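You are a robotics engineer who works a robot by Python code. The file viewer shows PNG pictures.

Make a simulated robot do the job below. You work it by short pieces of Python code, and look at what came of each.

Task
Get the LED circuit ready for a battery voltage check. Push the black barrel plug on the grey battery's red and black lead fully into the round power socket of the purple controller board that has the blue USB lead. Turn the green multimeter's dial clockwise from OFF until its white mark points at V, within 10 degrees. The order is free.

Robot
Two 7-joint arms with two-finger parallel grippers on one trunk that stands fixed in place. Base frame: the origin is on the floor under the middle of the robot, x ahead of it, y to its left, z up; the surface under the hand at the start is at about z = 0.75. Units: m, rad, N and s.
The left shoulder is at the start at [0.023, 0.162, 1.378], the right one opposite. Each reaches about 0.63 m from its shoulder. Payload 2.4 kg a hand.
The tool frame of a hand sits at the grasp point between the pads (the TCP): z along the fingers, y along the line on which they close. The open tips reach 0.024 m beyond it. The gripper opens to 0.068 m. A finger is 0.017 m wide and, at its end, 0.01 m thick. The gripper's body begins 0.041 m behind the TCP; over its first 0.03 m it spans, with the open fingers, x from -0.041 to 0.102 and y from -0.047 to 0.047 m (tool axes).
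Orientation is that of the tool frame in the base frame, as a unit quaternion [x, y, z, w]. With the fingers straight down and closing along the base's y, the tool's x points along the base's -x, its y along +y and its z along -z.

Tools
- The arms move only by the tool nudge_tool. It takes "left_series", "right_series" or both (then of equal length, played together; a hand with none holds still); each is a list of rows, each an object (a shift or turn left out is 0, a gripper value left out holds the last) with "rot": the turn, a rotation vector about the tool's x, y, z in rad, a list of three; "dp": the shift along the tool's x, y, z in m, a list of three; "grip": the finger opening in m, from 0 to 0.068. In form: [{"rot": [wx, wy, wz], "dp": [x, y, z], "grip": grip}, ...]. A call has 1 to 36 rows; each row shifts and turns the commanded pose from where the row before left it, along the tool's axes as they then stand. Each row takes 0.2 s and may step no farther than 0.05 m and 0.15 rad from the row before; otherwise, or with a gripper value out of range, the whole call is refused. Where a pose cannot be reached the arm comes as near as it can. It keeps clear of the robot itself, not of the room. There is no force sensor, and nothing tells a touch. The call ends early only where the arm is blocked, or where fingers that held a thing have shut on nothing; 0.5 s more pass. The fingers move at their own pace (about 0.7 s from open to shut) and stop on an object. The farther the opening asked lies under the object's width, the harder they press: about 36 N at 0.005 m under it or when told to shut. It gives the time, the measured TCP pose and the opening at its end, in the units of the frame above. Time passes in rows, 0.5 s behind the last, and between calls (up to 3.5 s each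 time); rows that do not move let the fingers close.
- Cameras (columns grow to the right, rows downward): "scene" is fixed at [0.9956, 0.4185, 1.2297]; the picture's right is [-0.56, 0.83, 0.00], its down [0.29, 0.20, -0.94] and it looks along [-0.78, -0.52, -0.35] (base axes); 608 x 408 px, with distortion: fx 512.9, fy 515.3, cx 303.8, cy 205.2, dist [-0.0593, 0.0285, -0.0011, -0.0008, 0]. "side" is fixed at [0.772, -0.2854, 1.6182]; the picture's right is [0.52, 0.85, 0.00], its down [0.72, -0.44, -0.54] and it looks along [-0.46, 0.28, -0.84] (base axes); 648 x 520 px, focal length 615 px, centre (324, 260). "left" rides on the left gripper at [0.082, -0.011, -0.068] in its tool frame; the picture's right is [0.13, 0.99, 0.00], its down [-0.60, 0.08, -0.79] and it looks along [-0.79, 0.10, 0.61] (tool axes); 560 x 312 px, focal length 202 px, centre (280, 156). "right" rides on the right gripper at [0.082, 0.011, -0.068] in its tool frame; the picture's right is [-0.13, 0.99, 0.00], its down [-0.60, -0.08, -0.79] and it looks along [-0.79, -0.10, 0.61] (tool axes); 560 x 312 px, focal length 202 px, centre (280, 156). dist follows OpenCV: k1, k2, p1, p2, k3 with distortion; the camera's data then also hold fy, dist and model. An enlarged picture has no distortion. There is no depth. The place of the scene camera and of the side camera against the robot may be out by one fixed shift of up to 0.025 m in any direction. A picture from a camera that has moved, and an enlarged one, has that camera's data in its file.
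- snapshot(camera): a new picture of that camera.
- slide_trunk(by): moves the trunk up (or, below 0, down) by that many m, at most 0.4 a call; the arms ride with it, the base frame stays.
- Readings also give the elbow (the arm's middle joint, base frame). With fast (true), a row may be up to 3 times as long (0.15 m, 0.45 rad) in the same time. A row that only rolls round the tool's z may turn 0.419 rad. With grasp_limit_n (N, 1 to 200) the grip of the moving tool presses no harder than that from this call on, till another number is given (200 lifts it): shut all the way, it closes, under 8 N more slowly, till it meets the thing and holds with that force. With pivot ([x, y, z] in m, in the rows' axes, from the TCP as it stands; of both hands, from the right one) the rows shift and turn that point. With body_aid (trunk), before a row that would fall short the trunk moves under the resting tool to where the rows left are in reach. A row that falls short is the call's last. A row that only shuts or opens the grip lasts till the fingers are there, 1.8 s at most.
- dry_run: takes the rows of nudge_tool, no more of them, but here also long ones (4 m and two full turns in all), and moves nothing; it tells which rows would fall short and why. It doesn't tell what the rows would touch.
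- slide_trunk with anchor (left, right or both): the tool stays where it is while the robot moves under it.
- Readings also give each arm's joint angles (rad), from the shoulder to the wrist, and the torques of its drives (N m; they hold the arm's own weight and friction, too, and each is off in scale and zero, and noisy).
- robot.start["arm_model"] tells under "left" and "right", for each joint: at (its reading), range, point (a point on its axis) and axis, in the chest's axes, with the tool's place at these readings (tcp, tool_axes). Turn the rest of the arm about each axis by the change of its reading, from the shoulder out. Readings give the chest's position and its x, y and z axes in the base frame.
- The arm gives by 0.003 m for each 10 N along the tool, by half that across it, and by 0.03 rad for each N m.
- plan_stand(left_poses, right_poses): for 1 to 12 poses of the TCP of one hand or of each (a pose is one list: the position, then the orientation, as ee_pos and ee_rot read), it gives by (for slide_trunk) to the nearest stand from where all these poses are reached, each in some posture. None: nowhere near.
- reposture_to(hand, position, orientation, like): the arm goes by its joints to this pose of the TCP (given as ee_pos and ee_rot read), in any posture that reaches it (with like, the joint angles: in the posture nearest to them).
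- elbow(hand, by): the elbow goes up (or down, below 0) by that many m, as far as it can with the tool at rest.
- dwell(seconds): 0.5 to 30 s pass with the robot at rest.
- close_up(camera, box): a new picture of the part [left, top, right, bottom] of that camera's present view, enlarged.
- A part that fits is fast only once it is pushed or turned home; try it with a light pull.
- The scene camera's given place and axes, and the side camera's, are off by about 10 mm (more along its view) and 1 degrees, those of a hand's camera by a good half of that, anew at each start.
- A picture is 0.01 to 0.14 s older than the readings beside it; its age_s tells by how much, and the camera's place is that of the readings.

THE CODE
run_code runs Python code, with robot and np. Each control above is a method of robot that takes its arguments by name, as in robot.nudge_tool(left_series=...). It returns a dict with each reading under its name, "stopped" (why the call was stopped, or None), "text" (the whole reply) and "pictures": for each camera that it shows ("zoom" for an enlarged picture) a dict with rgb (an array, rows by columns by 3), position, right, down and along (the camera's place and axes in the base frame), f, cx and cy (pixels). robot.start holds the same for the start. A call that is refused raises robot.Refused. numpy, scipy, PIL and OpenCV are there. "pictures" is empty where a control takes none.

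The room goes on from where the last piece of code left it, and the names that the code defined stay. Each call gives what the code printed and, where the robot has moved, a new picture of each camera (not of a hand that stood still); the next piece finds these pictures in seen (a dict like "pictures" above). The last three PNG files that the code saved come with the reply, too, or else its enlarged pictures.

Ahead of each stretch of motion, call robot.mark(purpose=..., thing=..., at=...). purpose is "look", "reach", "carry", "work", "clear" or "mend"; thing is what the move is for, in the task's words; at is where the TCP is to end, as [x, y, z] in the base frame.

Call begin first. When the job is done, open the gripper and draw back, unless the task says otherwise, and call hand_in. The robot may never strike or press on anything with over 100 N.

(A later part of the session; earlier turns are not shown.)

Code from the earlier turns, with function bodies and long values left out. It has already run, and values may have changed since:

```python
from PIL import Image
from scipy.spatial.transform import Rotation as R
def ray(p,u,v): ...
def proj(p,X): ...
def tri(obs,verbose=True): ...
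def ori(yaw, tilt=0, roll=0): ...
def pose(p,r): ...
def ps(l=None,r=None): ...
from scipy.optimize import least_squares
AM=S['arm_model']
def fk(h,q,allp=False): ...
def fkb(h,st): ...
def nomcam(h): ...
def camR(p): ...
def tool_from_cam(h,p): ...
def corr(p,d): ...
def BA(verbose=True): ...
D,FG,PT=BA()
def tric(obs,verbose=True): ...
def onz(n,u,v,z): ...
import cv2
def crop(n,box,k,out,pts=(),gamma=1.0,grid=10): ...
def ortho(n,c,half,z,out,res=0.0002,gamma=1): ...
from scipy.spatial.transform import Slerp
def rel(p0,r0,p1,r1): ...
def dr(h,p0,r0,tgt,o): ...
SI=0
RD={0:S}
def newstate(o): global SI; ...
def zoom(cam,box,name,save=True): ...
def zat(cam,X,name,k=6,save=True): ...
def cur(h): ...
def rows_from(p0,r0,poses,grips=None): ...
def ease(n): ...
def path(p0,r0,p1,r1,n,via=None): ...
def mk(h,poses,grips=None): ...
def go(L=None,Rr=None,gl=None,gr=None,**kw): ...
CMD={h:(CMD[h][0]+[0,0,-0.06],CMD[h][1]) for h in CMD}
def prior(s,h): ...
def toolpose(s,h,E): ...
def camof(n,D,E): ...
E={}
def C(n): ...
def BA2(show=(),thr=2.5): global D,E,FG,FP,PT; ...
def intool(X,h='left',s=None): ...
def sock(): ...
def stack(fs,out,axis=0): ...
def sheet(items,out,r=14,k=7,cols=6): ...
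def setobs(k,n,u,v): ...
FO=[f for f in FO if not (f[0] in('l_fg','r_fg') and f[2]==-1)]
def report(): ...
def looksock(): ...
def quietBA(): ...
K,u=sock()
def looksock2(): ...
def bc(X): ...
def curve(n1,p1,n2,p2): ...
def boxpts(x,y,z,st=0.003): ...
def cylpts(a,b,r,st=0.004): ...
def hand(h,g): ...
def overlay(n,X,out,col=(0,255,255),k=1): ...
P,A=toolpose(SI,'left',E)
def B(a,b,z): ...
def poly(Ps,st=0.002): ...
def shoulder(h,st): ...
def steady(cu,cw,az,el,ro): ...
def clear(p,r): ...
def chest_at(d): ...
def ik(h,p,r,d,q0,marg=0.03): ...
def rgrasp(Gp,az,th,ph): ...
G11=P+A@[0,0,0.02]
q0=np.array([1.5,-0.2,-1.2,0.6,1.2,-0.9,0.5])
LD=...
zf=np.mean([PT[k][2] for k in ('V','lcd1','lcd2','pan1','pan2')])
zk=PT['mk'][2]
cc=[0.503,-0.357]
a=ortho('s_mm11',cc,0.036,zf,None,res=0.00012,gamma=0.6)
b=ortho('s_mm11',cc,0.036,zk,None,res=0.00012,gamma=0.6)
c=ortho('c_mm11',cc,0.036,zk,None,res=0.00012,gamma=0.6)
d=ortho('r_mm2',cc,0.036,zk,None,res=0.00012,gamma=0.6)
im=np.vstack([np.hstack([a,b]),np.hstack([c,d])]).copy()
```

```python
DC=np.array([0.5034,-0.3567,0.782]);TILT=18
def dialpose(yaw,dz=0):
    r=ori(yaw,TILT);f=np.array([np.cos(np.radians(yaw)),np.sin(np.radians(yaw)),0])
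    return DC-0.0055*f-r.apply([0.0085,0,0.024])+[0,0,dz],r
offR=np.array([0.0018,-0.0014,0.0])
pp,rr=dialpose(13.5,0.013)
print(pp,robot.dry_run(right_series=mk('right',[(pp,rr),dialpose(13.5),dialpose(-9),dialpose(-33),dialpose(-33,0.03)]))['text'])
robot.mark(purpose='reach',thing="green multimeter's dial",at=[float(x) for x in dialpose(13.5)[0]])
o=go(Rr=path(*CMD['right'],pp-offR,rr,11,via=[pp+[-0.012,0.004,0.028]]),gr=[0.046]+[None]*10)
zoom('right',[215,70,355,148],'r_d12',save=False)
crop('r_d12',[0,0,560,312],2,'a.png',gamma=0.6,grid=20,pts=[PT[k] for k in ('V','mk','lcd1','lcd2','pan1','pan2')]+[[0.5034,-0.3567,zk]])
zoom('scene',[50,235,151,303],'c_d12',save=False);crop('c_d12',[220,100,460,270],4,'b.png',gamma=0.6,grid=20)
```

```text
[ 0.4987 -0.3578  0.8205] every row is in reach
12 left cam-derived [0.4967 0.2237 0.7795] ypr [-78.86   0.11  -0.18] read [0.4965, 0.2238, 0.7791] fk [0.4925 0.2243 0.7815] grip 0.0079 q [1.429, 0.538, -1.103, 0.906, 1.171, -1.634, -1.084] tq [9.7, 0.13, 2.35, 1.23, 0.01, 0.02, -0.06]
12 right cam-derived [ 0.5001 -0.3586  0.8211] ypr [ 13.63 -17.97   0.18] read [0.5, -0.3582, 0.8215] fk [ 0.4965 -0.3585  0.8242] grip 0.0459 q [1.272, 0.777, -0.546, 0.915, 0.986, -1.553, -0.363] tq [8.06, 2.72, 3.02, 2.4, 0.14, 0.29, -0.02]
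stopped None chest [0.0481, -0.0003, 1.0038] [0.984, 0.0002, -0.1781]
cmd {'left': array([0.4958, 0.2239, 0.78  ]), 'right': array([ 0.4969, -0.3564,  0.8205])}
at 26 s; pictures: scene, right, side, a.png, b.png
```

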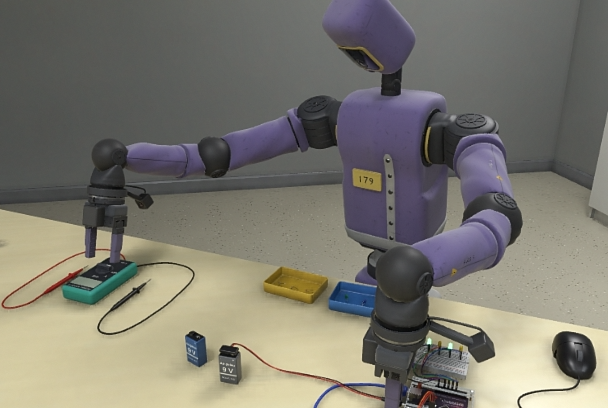

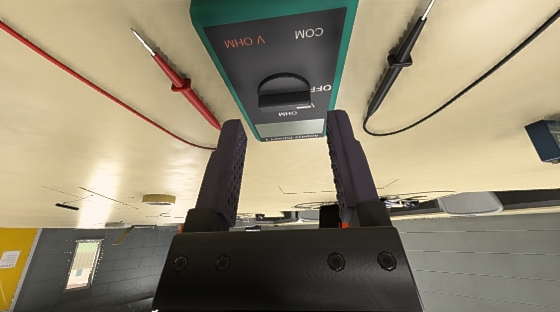

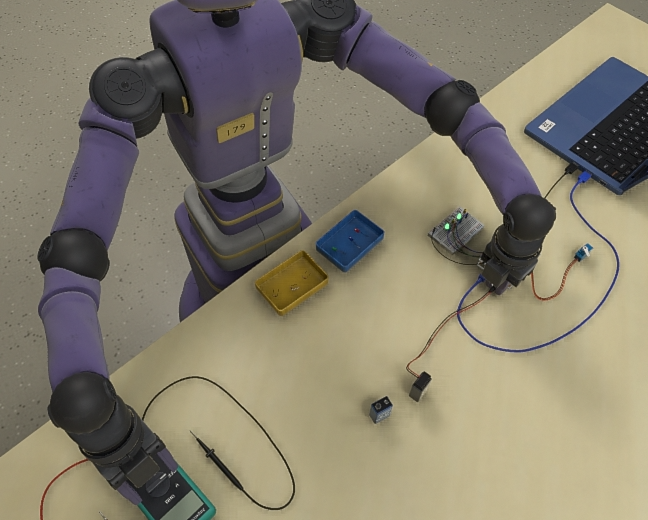

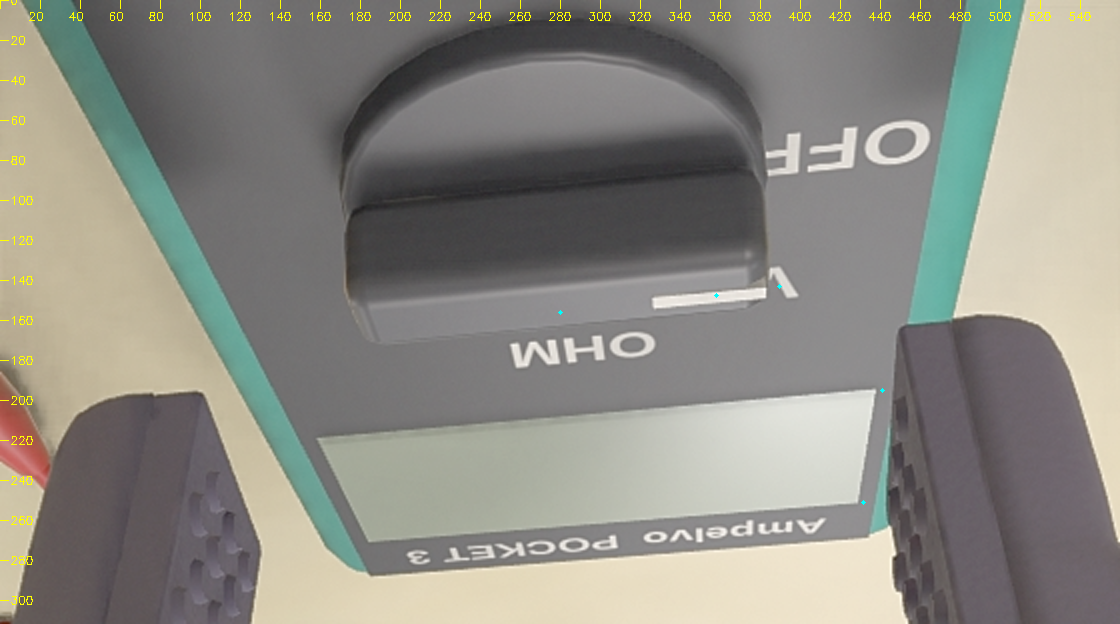

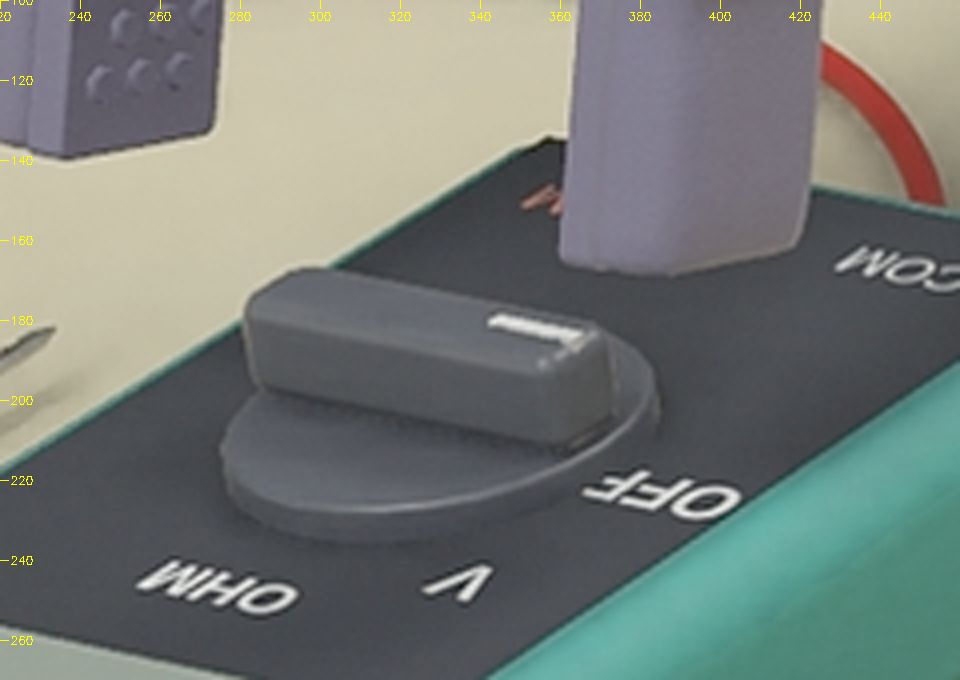

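```python
for k,n,a,b in [('mk','r_d12',355,149),('lcd1','r_d12',437.7,194.7),('lcd2','r_d12',428.7,251.2),('mk','c_d12',354,181.8)]:setobs(k,n,a,b)
FO+=[('r_d12','right',1,-1,101,196),('r_d12','right',1,1,450,162.5),('c_d12','right',-1,-1,236,140),('c_d12','right',1,-1,273.5,133.5),('c_d12','right',-1,1,360,166)]
K0,u0=K.copy(),u.copy()
quietBA();P,A=toolpose(SI,'right',E);print(P,P-CMD['right'][0],PT['mk'],PT['lcd1'])
DC=DC+(PT['mk']-np.array([0.5006,-0.346,0.7896]));print(DC)
offR=P-CMD['right'][0]
pg,rg=dialpose(13.4)
assert np.linalg.norm(offR)<0.005
L=path(*CMD['right'],pg-offR,rg,4);L+=[L[-1]]
robot.mark(purpose='reach',thing="green multimeter's dial",at=[float(x) for x in pg])
o=go(Rr=L,gr=[None]*4+[0.024])
def lookdial():
    s=SI
    zoom('right',[200,60,370,155],f'r_d{s}',save=False)
    crop(f'r_d{s}',[0,0,560,312],2,'a.png',gamma=0.6,grid=20,pts=[PT[k] for k in ('V','mk','lcd1','lcd2','pan1','pan2')])
    zoom('scene',[50,235,151,303],f'c_d{s}',save=False);crop(f'c_d{s}',[60,60,560,400],2,'b.png',gamma=0.6,grid=20,pts=[PT[k] for k in ('V','mk','lcd1','lcd2','pan1','pan2')])
    zoom('side',[105,430,213,520],f's_d{s}',save=False);crop(f's_d{s}',[60,40,648,520],2,'c.png',gamma=0.6,grid=20,pts=[PT[k] for k in ('V','mk','lcd1','lcd2','pan1','pan2')])
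lookdial()
```

```text
[ 0.4987 -0.3584  0.8219] [ 0.0018 -0.002   0.0015] [ 0.5013 -0.3458  0.7893] [ 0.5326 -0.3219  0.7776]
[ 0.5041 -0.3565  0.7817]
13 left cam-derived [0.4966 0.2237 0.7795] ypr [-78.86   0.1   -0.18] read [0.4964, 0.2239, 0.7792] fk [0.4926 0.2247 0.7814] grip 0.0079 q [1.429, 0.538, -1.103, 0.904, 1.171, -1.632, -1.084] tq [9.75, 0.14, 2.24, 1.12, -0.02, 0.02, -0.07]
13 right cam-derived [ 0.501  -0.357   0.8063] ypr [ 13.28 -18.     0.  ] read [0.4991, -0.3578, 0.8053] fk [ 0.4964 -0.3572  0.8085] grip 0.0306 q [1.23, 0.771, -0.543, 0.918, 0.979, -1.513, -0.354] tq [7.4, 3.15, 3.13, 2.83, 0.14, 0.53, 0.0]
stopped None chest [0.0479, -0.0001, 1.0038] [0.9841, 0.0001, -0.1778]
cmd {'left': array([0.4958, 0.2239, 0.78  ]), 'right': array([ 0.4976, -0.3556,  0.8056])}
at 29 s; pictures: scene, right, side, a.png, b.png, c.png
```

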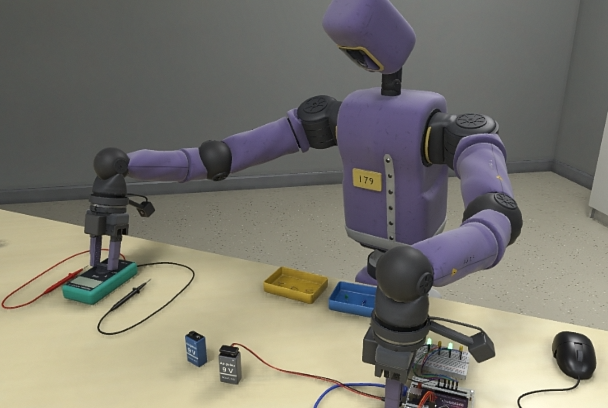

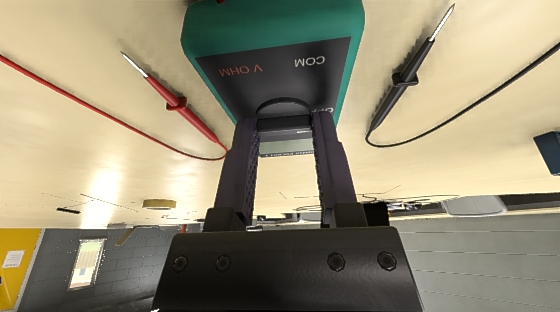

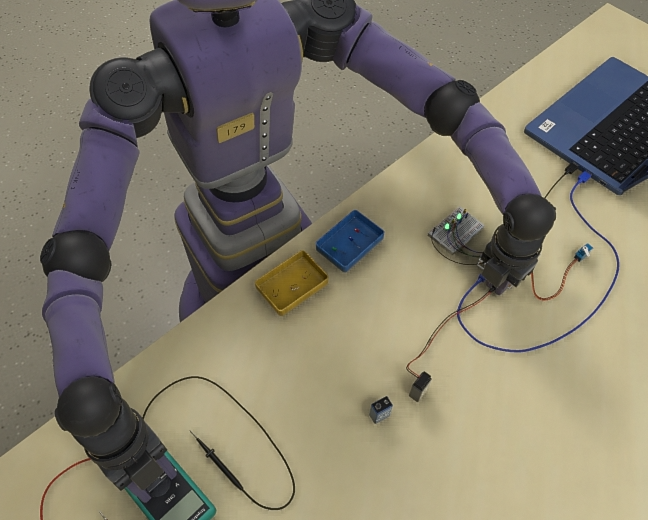

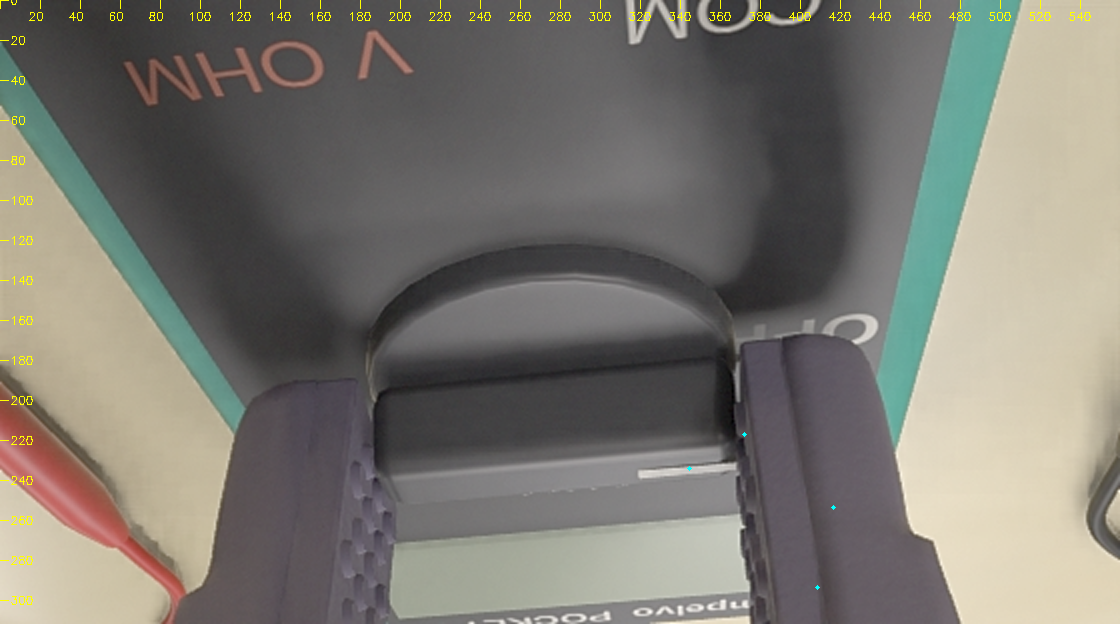

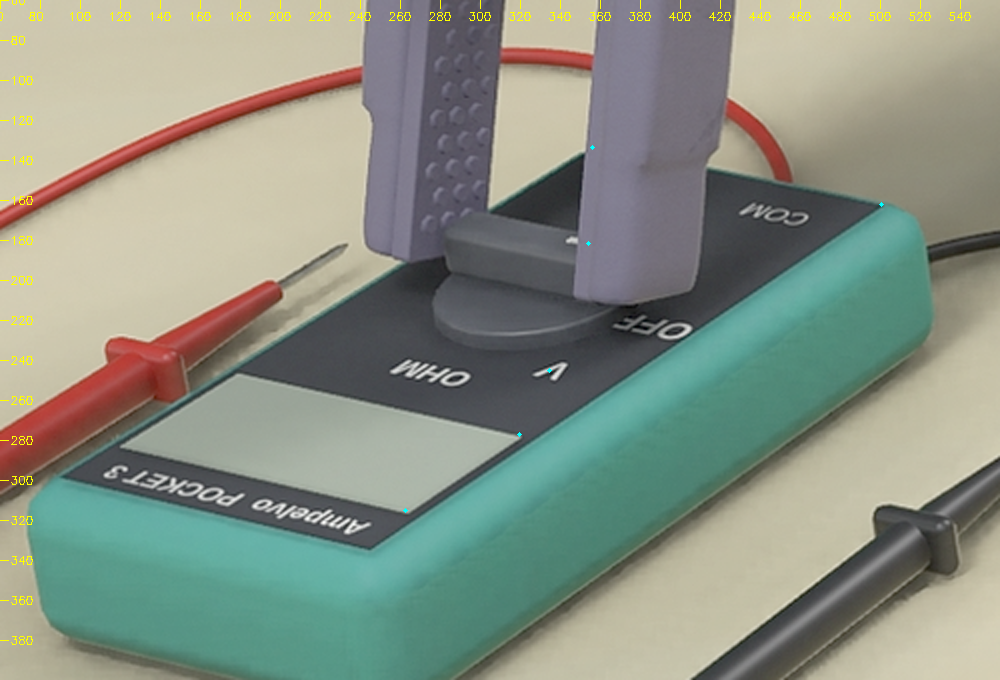

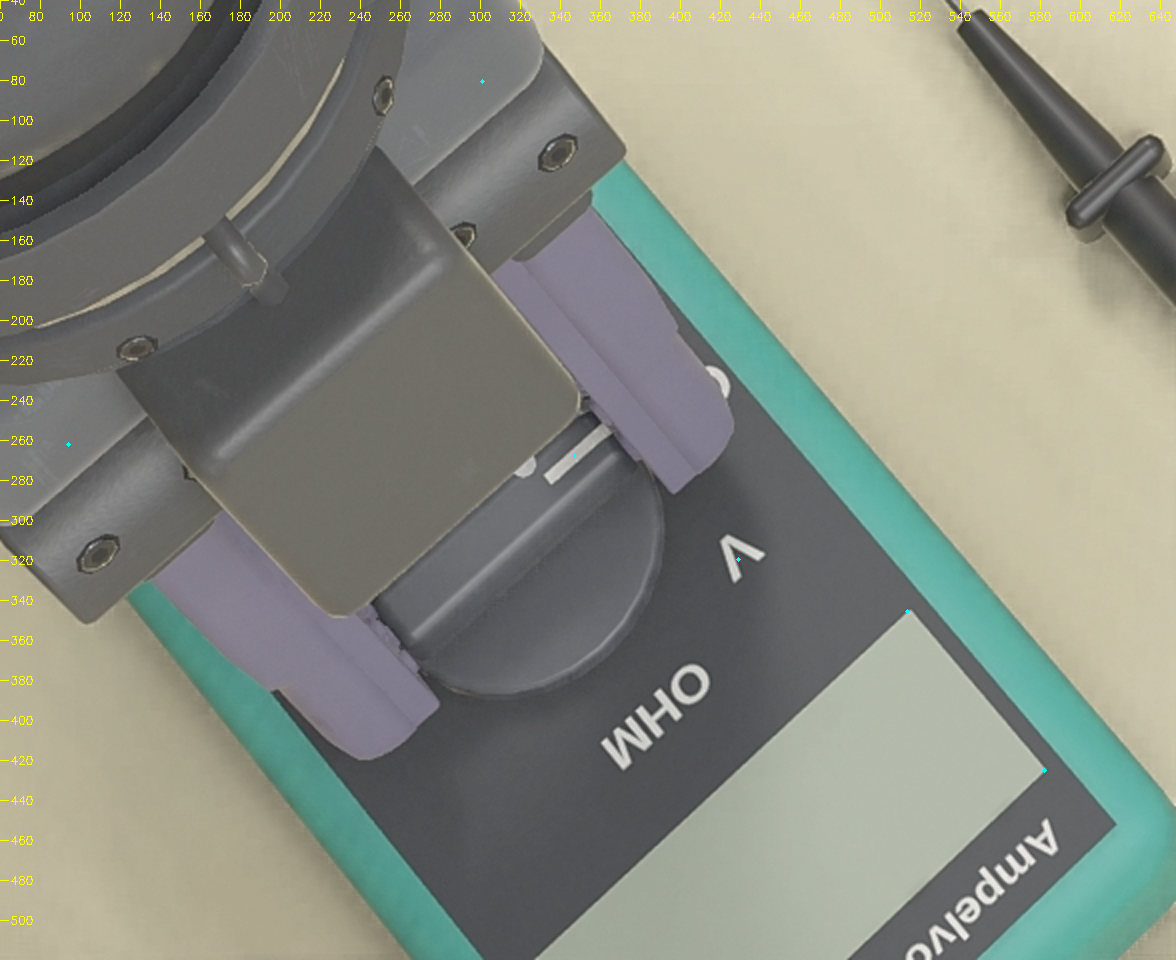

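```python
robot.mark(purpose='work',thing="green multimeter's dial",at=[float(x) for x in dialpose(-31.8)[0]])
L=[]
for i,s in enumerate(ease(6)):
    p_,r_=dialpose(13.4-20*s,-0.001*min(1,(i+1)/2));L.append((p_-offR,r_))
o=go(Rr=L);lookdial()
```

```text
14 left cam-derived [0.4966 0.224  0.7796] ypr [-78.88   0.12  -0.17] read [0.4964, 0.2241, 0.7792] fk [0.4927 0.224  0.7817] grip 0.0079 q [1.429, 0.538, -1.103, 0.906, 1.171, -1.632, -1.086] tq [9.48, 0.91, 2.25, 1.25, 0.02, 0.07, -0.06]
14 right cam-derived [ 0.4998 -0.3562  0.8057] ypr [ -6.53 -18.07   0.14] read [0.4996, -0.3569, 0.8055] fk [ 0.4964 -0.3562  0.8088] grip 0.0303 q [1.182, 0.77, -0.529, 1.033, 0.869, -1.525, 0.065] tq [4.78, 1.42, 1.31, 1.56, 0.45, -0.47, 0.02]
stopped None chest [0.0479, -0.0004, 1.0039] [0.9841, 0.0, -0.1778]
cmd {'left': array([0.4958, 0.2239, 0.78  ]), 'right': array([ 0.4975, -0.3539,  0.8046])}
at 30 s; pictures: scene, right, side, a.png, b.png, c.png
```

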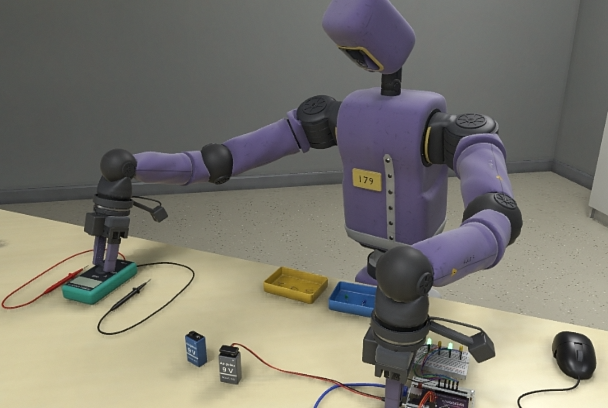

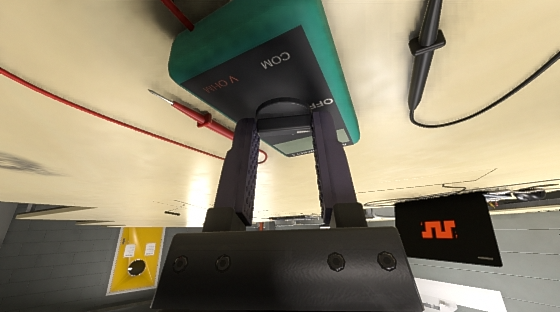

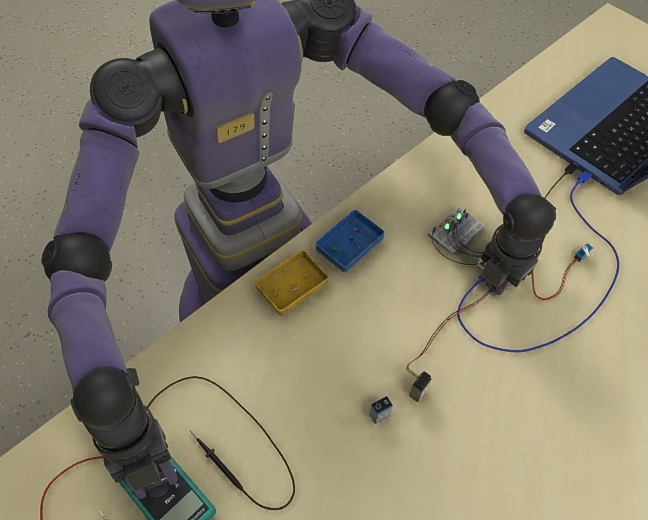

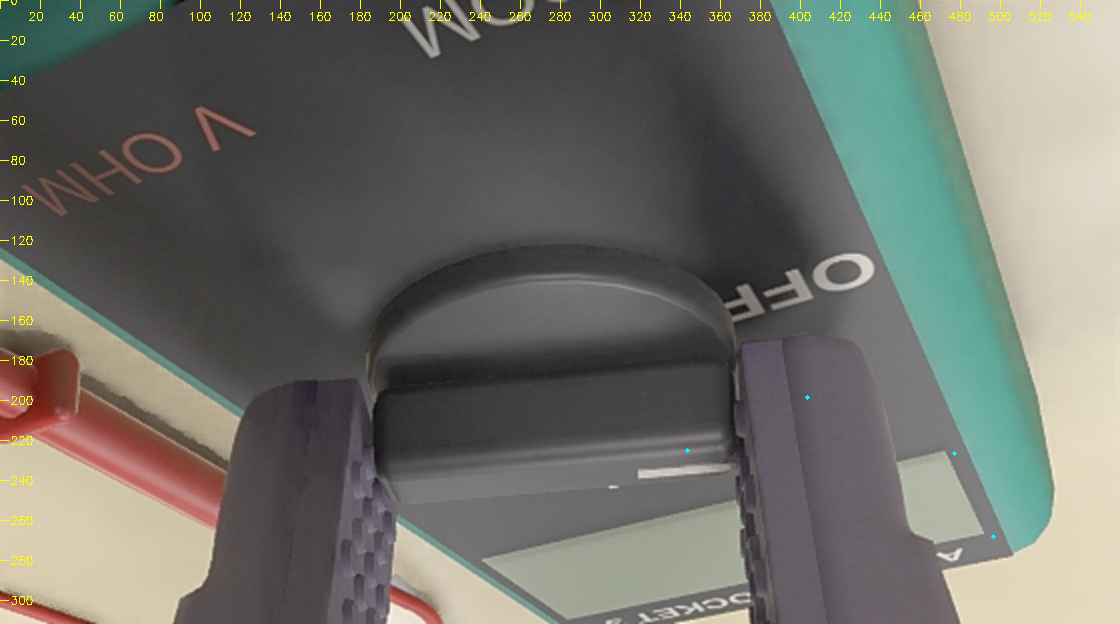

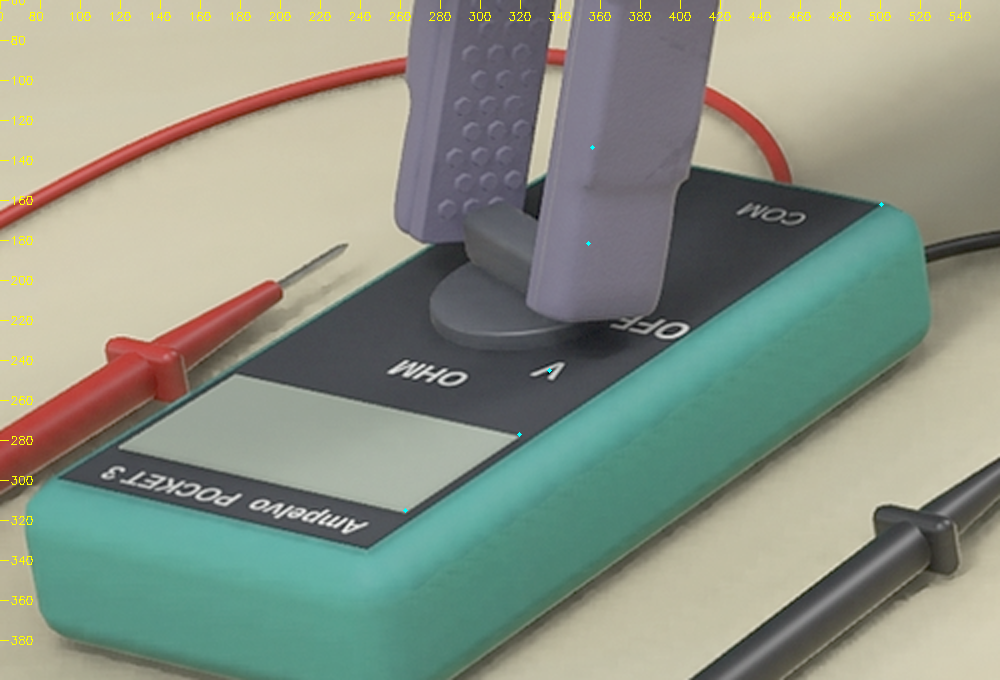

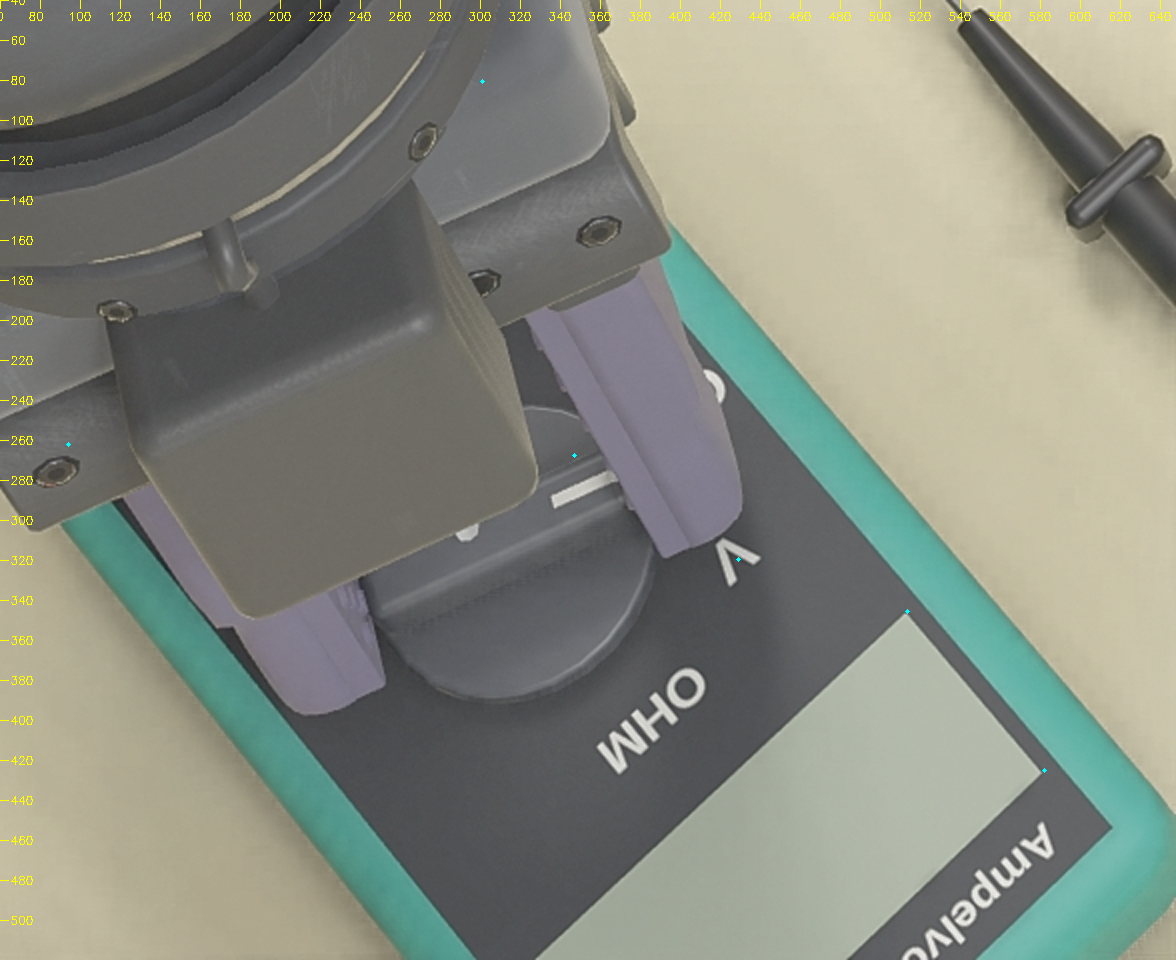

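```python
L=[]
for s in ease(7):
    p_,r_=dialpose(-6.6-25.4*s,-0.001+0.0005*s);L.append((p_-offR,r_))
o=go(Rr=L);lookdial()
a=ortho(f's_d{SI}',cc,0.036,zf,None,res=0.00012,gamma=0.6);b=ortho(f's_d{SI}',cc,0.036,zk,None,res=0.00012,gamma=0.6)
Image.fromarray(np.hstack([a,b])).save('c.png')
```

```text
15 left cam-derived [0.4965 0.2243 0.7796] ypr [-78.87   0.11  -0.16] read [0.4964, 0.2243, 0.7793] fk [0.4924 0.2245 0.7817] grip 0.0079 q [1.429, 0.539, -1.103, 0.908, 1.171, -1.634, -1.084] tq [9.64, 0.43, 2.22, 1.05, 0.03, 0.06, -0.08]
15 right cam-derived [ 0.5002 -0.354   0.8055] ypr [-31.99 -18.09   0.12] read [0.5002, -0.3534, 0.8057] fk [ 0.4967 -0.3537  0.809 ] grip 0.0303 q [1.182, 0.717, -0.525, 1.066, 0.698, -1.592, 0.546] tq [8.57, 2.49, 2.58, 2.26, -0.1, 0.34, 0.02]
stopped None chest [0.048, -0.0001, 1.0038] [0.984, 0.0001, -0.178]
cmd {'left': array([0.4958, 0.2239, 0.78  ]), 'right': array([ 0.4982, -0.3519,  0.8051])}
at 32 s; pictures: scene, right, side, a.png, b.png, c.png
```

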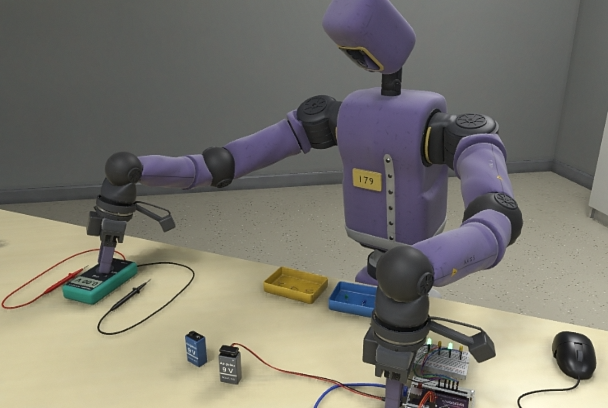

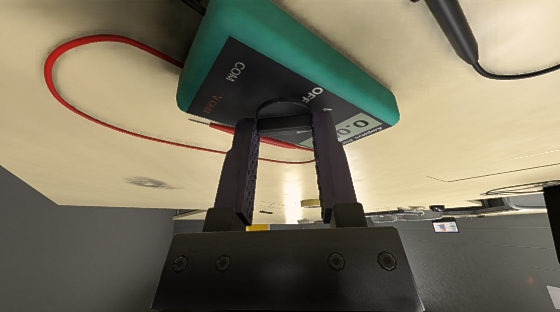

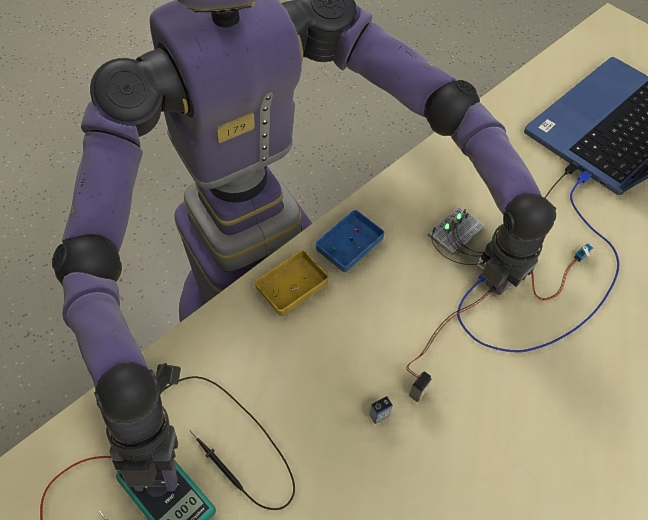

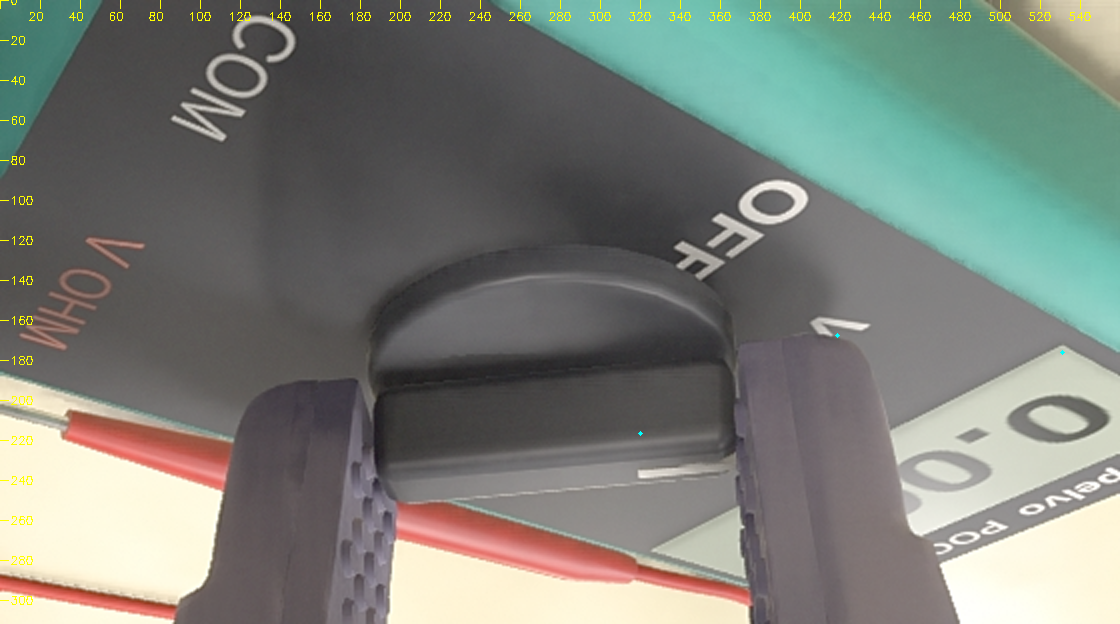

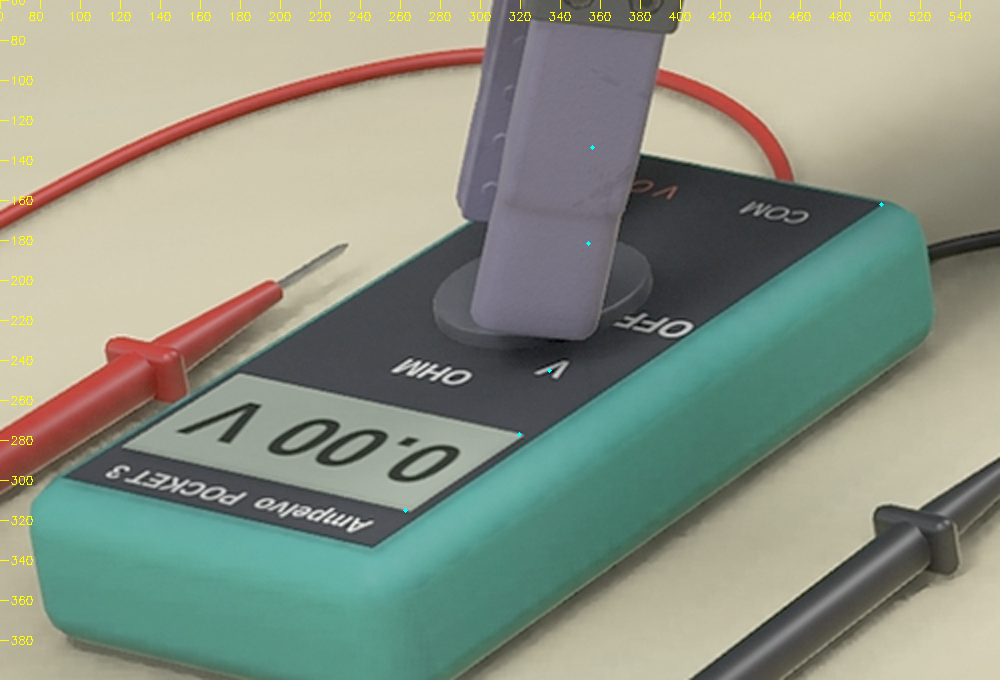

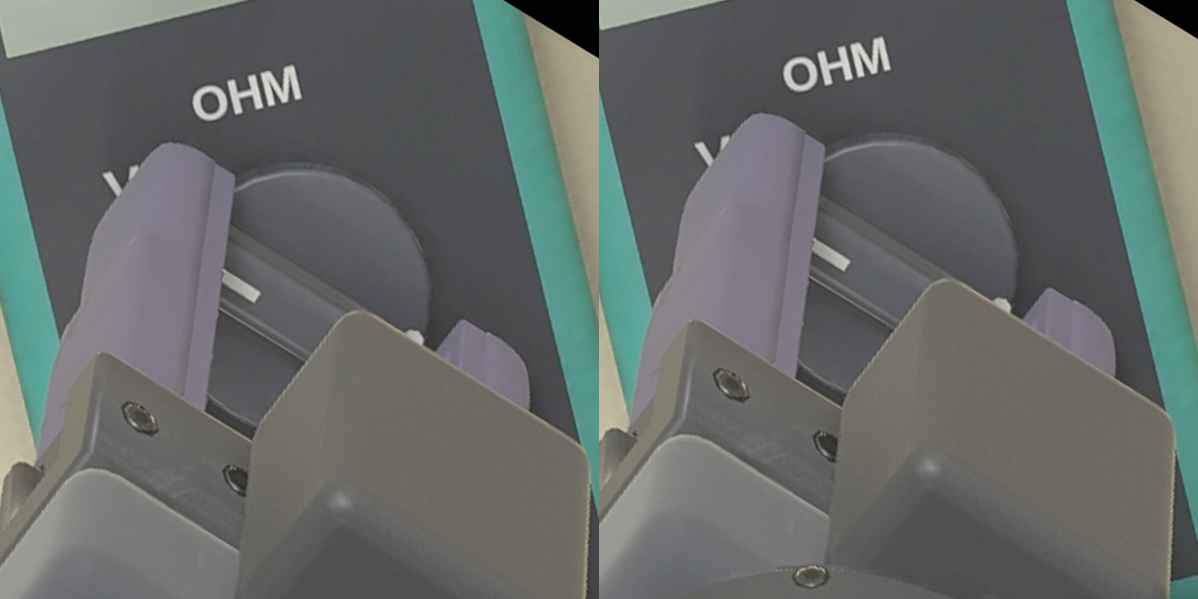

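```python
K,u=sock();w=np.array([u[1],-u[0],0])
LOC={k:np.array([(PT[k]-K)@u,(PT[k]-K)@w,PT[k][2]]) for k in ('scrA','scrB','scrC','scrD','lid','st1','st2','cap1','cap2')}
def bw(bp,l):
    a=np.radians(bp[2]);uu=np.array([np.cos(a),np.sin(a),0]);ww=np.array([uu[1],-uu[0],0])
    return np.array([bp[0],bp[1],0])+uu*l[0]+ww*l[1]+[0,0,l[2]]
def bl(bp,X):
    a=np.radians(bp[2]);uu=np.array([np.cos(a),np.sin(a),0]);ww=np.array([uu[1],-uu[0],0]);d=np.array(X)-[bp[0],bp[1],0]
    return np.round(np.array([d@uu,d@ww,d[2]])*1000,2)
def fitboard(obs,b0):
    Cs={n:C(n) for _,n,_,_ in obs}
    s=least_squares(lambda b:np.concatenate([proj(Cs[n],bw(b,LOC[k]))-[a,c] for k,n,a,c in obs]),b0,x_scale=[.001,.001,1]);print('board',s.x,'res',s.fun.round(1));return s.x
BP0=np.array([K[0],K[1],np.degrees(np.arctan2(u[1],u[0]))]);print(BP0,LOC)
BP=fitboard([('scrA','c_w11',169,285),('scrB','c_w11',472,357),('scrD','c_k11',343,403.5)],BP0)
wmid=np.mean([LOC[k][1] for k in ('scrA','scrB','scrC','scrD')])
offL=np.array([0.0003,0.0003,-0.0007])
hov=bw(BP,[0.0705,wmid,0.80]);rh=ori(BP[2]-180+0.15)
p,r=CMD['left']
Lp=[(p,r)]*2+[(p+[0,0,z],r) for z in (0.003,0.011)]+path(p+[0,0,0.011],r,hov-offL,rh,22,via=[p+[0,0,0.075],(p+hov)/2+[-0.008,0,0.055],hov+[0,0,0.055]])
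GT=np.array([0.4713,0.2039,0.759]);AZ=86
pg,rg=rgrasp(GT,AZ,50,0);ua=np.array([np.cos(np.radians(AZ)),np.sin(np.radians(AZ)),0])
stage=pg-0.03*ua+[0,0,0.03]
p,r=CMD['right']
Rp=[(p,r)]*2+[(p+[0,0,z],r) for z in (0.004,0.014)]+path(p+[0,0,0.014],r,stage-offR,rg,22,via=[p+[-0.01,0.03,0.05],[0.45,-0.05,0.85],stage+[-0.005,-0.05,0.025]])
gl=[0.013]+[None]*15+[0.068]+[None]*9;gr=[0.044]+[None]*11+[0.013]+[None]*13
print(np.array([np.r_[bl(BP,a[0]),b[0]] for a,b in zip(Lp,Rp)]))
print(robot.dry_run(left_series=mk('left',Lp,gl),right_series=mk('right',Rp,gr))['text'])
```

```text
[  0.4938   0.234  101.4759] {'scrA': array([ 0.0031, -0.0456,  0.7681]), 'scrB': array([ 0.0767, -0.0457,  0.7682]), 'scrC': array([0.0769, 0.0134, 0.768 ]), 'scrD': array([0.0032, 0.0133, 0.768 ]), 'lid': array([-0.0001,  0.0052,  0.7674]), 'st1': array([-0.0001,  0.0105,  0.7673]), 'st2': array([-0.    ,  0.0165,  0.7674]), 'cap1': array([ 0.019 , -0.0026,  0.7627]), 'cap2': array([ 0.0255, -0.0027,  0.7627])}
board [  0.4925   0.2402 103.1194] res [-2.1 -0.5  1.5  0.7  0.5 -0.3]
[[-16.61    -0.46   779.97     0.4982  -0.3519   0.8051]
 [-16.61    -0.46   779.97     0.4982  -0.3519   0.8051]
 [-16.61    -0.46   782.97     0.4982  -0.3519   0.8091]
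 [-16.61    -0.46   790.97     0.4982  -0.3519   0.8191]
 [-16.6     -0.46   792.5      0.498   -0.3512   0.82  ]
 [-16.47    -0.51   796.7      0.4972  -0.3484   0.8224]
 [-15.94    -0.69   802.86     0.4958  -0.3423   0.8258]
 [-14.67    -1.09   810.15     0.4936  -0.3314   0.8299]
 [-12.35    -1.81   817.76     0.4907  -0.3142   0.834 ]
 [ -8.72    -2.88   825.01     0.487   -0.2898   0.8378]
 [ -3.68    -4.28   831.38     0.4828  -0.2583   0.8408]
 [  2.74    -5.93   836.57     0.4784  -0.2202   0.8428]
 [ 10.33    -7.73   840.4      0.474   -0.1769   0.8435]
 [ 18.76    -9.54   842.82     0.4701  -0.1306   0.843 ]
 [ 27.61   -11.25   843.84     0.4669  -0.0832   0.8412]
 [ 36.41   -12.75   843.5      0.4646  -0.037    0.8384]
 [ 44.69   -13.97   841.81     0.4632   0.006    0.8346]
 [ 52.05   -14.9    838.82     0.4627   0.0443   0.8303]
 [ 58.21   -15.55   834.62     0.4629   0.0771   0.8255]
 [ 62.99   -15.97   829.35     0.4635   0.1038   0.8207]
 [ 66.39   -16.22   823.3      0.4643   0.1247   0.816 ]
 [ 68.54   -16.35   816.91     0.4651   0.1402   0.8117]
 [ 69.69   -16.43   810.77     0.4657   0.1511   0.808 ]
 [ 70.16   -16.47   805.55     0.4662   0.1581   0.8052]
 [ 70.27   -16.5    801.99     0.4664   0.1621   0.8034]
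 [ 70.28   -16.51   800.7      0.4665   0.1633   0.8027]]
every row is in reach
at 32 s; pictures: scene, side
```

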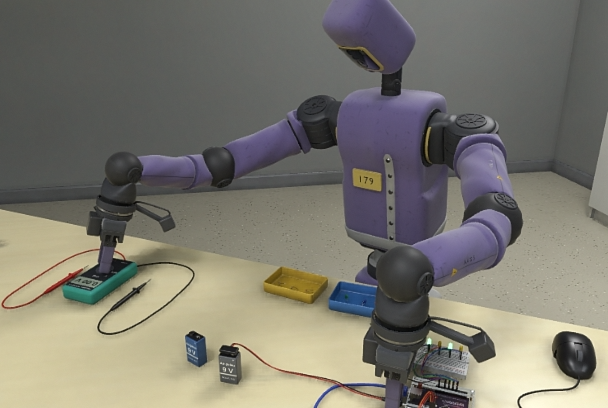

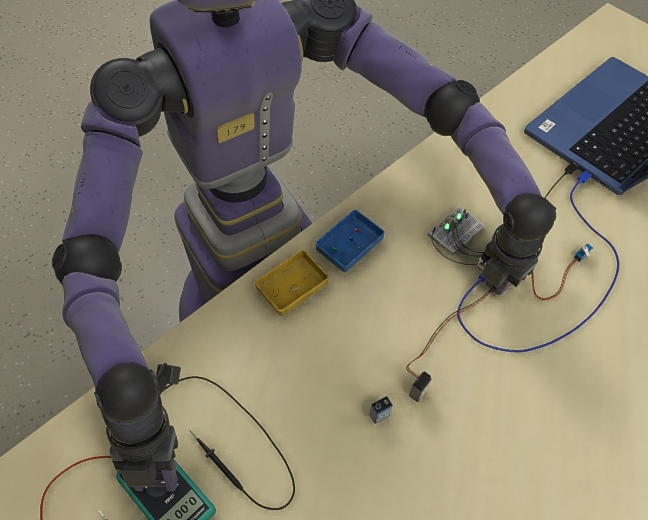

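```python
p,r=CMD['left']
Lp=[(p,r)]*3+path(p,r,hov-offL,rh,28,via=[p+[0,0,0.06],p+[0,0,0.075],(p+hov)/2+[-0.01,0.01,0.05],hov+[0,0,0.045]])
p,r=CMD['right']
Rp=path(p,r,stage-offR,rg,28,via=[p+[0,0,0.05],p+[-0.01,0.01,0.045],[0.455,-0.08,0.85],stage+[-0.005,-0.06,0.025]])
sl=Slerp([0,1],R.concatenate([r,rg]));ee=np.r_[[0]*3,ease(25)]
Rp=[(p,r)]*3+[(a[0],sl(min(1,s))) for a,s in zip(Rp,ee)]
gl=[0.013]+[None]*20+[0.068]+[None]*9;gr=[0.044]+[None]*15+[0.013]+[None]*14
print(np.array([np.r_[bl(BP,a[0]),b[0]] for a,b in zip(Lp,Rp)]))
print(max(np.linalg.norm(x['dp']) for x in mk('right',Rp)))
robot.mark(purpose='reach',thing='purple controller board, to steady it for the barrel plug',at=[float(x) for x in hov])
o=go(L=Lp,Rr=Rp,gl=gl,gr=gr)
if o:
    zoom('side',[450,210,558,300],f's_b{SI}');zoom('scene',[350,340,451,408],f'c_k{SI}');zoom('left',[195,70,385,176],f'l_b{SI}')
```

```text
[[-16.61    -0.46   779.97     0.4982  -0.3519   0.8051]
 [-16.61    -0.46   779.97     0.4982  -0.3519   0.8051]
 [-16.61    -0.46   779.97     0.4982  -0.3519   0.8051]
 [-16.61    -0.46   781.09     0.4982  -0.3519   0.8061]
 [-16.61    -0.46   784.25     0.4982  -0.3519   0.8087]
 [-16.6     -0.47   789.11     0.4981  -0.3518   0.8126]
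 [-16.53    -0.49   795.24     0.4979  -0.3512   0.8174]
 [-16.31    -0.54   802.16     0.4974  -0.3499   0.8226]
 [-15.83    -0.67   809.4      0.4967  -0.3471   0.8279]
 [-14.88    -0.92   816.53     0.4955  -0.3419   0.8328]
 [-13.26    -1.33   823.16     0.4938  -0.3333   0.8371]
 [-10.79    -1.95   829.       0.4916  -0.3204   0.8407]
 [ -7.29    -2.8    833.85     0.4888  -0.3024   0.8433]
 [ -2.69    -3.89   837.6      0.4857  -0.2788   0.845 ]
 [  3.      -5.19   840.23     0.4822  -0.2497   0.8458]
 [  9.67    -6.65   841.79     0.4786  -0.2154   0.8457]
 [ 17.08    -8.2    842.35     0.4751  -0.1769   0.8447]
 [ 24.94    -9.76   842.02     0.4719  -0.1356   0.843 ]
 [ 32.89   -11.24   840.89     0.4692  -0.0929   0.8406]
 [ 40.58   -12.58   839.05     0.467   -0.0505   0.8375]
 [ 47.68   -13.71   836.55     0.4654  -0.0101   0.834 ]
 [ 53.91   -14.62   833.44     0.4645   0.0271   0.83  ]
 [ 59.11   -15.3    829.76     0.4642   0.06     0.8259]
 [ 63.18   -15.78   825.57     0.4642   0.088    0.8216]
 [ 66.17   -16.09   821.01     0.4646   0.111    0.8174]
 [ 68.18   -16.27   816.25     0.4651   0.129    0.8134]
 [ 69.38   -16.38   811.57     0.4656   0.1426   0.8099]
 [ 69.99   -16.44   807.3      0.466    0.1522   0.8069]
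 [ 70.22   -16.48   803.83     0.4663   0.1586   0.8047]
 [ 70.28   -16.5    801.52     0.4665   0.1622   0.8032]
 [ 70.28   -16.51   800.7      0.4665   0.1633   0.8027]]
0.042833403271751835
16 left cam-derived [0.4595 0.3065 0.8001] ypr [-76.92  -0.17   0.16] read [0.4592, 0.3063, 0.7991] fk [0.4579 0.307  0.8019] grip 0.068 q [1.396, 0.841, -1.066, 1.122, 1.257, -1.672, -1.136] tq [8.18, 1.17, 2.84, 1.44, 0.02, 0.04, -0.02]
16 right cam-derived [0.4666 0.1654 0.8029] ypr [-94.14  49.67  -0.17] read [0.469, 0.1656, 0.8026] fk [0.4664 0.1655 0.8046] grip 0.0135 q [1.203, -0.272, -0.616, 0.733, 1.087, -1.178, 2.168] tq [8.15, -2.3, 1.75, 3.7, 0.4, 0.37, 0.01]
stopped None chest [0.0495, 0.0032, 1.004] [0.9841, -0.0004, -0.1775]
cmd {'left': array([0.4604, 0.3049, 0.8007]), 'right': array([0.4665, 0.1633, 0.8027])}
at 39 s; pictures: scene, right, left, side, s_b16.png, c_k16.png, l_b16.png
```

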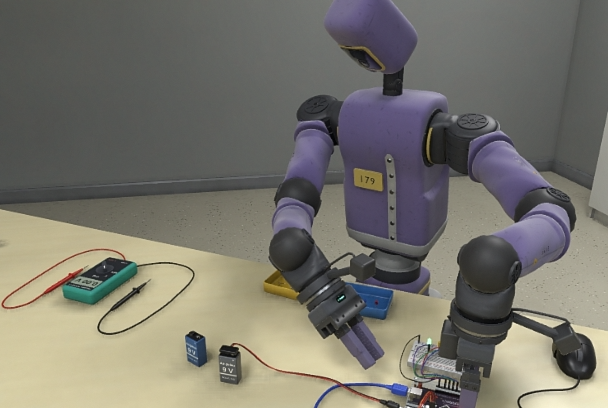

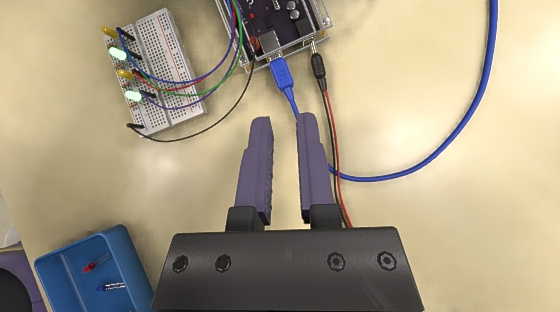

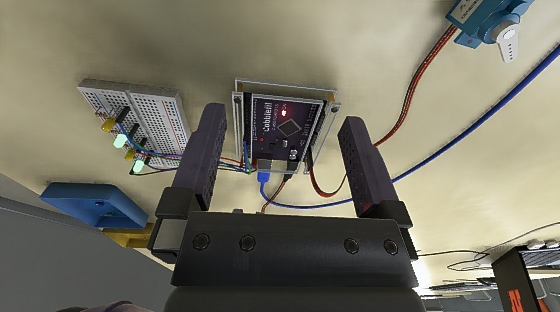

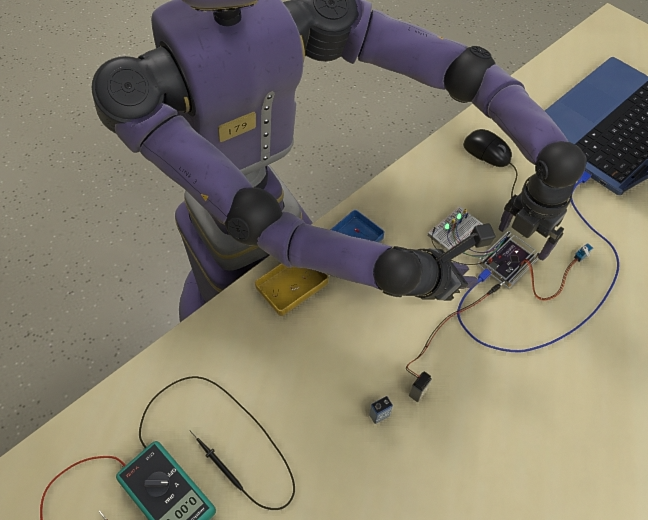

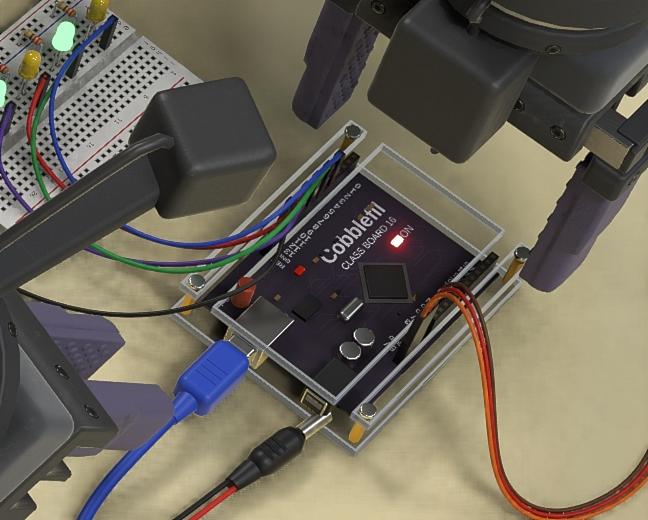

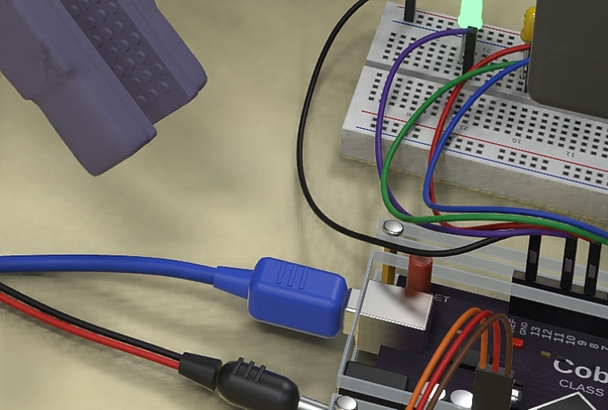

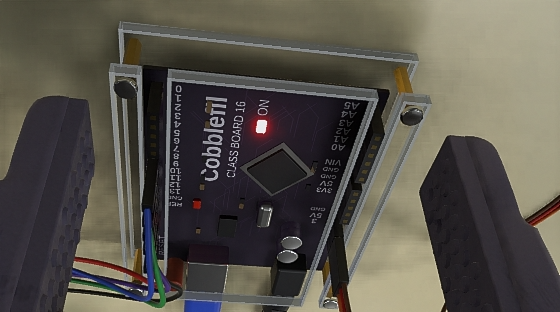

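```python
zoom('right',[250,28,382,102],'r_p16',save=False);crop('r_p16',[0,0,560,312],2,'a.png',gamma=0.6,grid=20)
crop('s_b16',[215,370,395,505],6,'b.png',gamma=0.6)
zoom('side',[105,430,213,520],'s_mm16',save=False)
a=ortho('s_mm16',cc,0.036,zf,None,res=0.00012,gamma=0.6);b=ortho('s_mm16',cc,0.036,zk,None,res=0.00012,gamma=0.6)
Image.fromarray(np.hstack([a,b])).save('c.png')
print(RD[SI]['text'])
```

```text
time_s: 38.6
left_ee_pos: [0.4592, 0.3063, 0.7991]
left_ee_rot: [0.622, 0.783, 0.001, 0.002]
left_grip_width: 0.068
left_joint angles: [1.396, 0.841, -1.066, 1.122, 1.257, -1.672, -1.136]
left_joint torques: [8.18, 1.17, 2.84, 1.44, 0.02, 0.04, -0.02]
left_elbow: [0.2322, 0.3248, 0.9534]
right_ee_pos: [0.469, 0.1656, 0.8026]
right_ee_rot: [0.664, 0.619, 0.306, -0.288]
right_grip_width: 0.0135
right_joint angles: [1.203, -0.272, -0.616, 0.733, 1.087, -1.178, 2.168]
right_joint torques: [8.15, -2.3, 1.75, 3.7, 0.4, 0.37, 0.01]
right_elbow: [0.2676, -0.0817, 0.9055]
left joints allow a turn about the tool's z of: [1.745, -4.363]
right joints allow a turn about the tool's z of: [0.873, -5.061]
trunk travel left (down, up): [-0.217, 0.632]
chest position: [0.0495, 0.0032, 1.004]
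chest axes: [[0.9841, -0.0004, -0.1775], [0.0, 1.0, -0.0024], [0.1775, 0.0023, 0.9841]]
at 39 s; pictures: a.png, b.png, c.png
```

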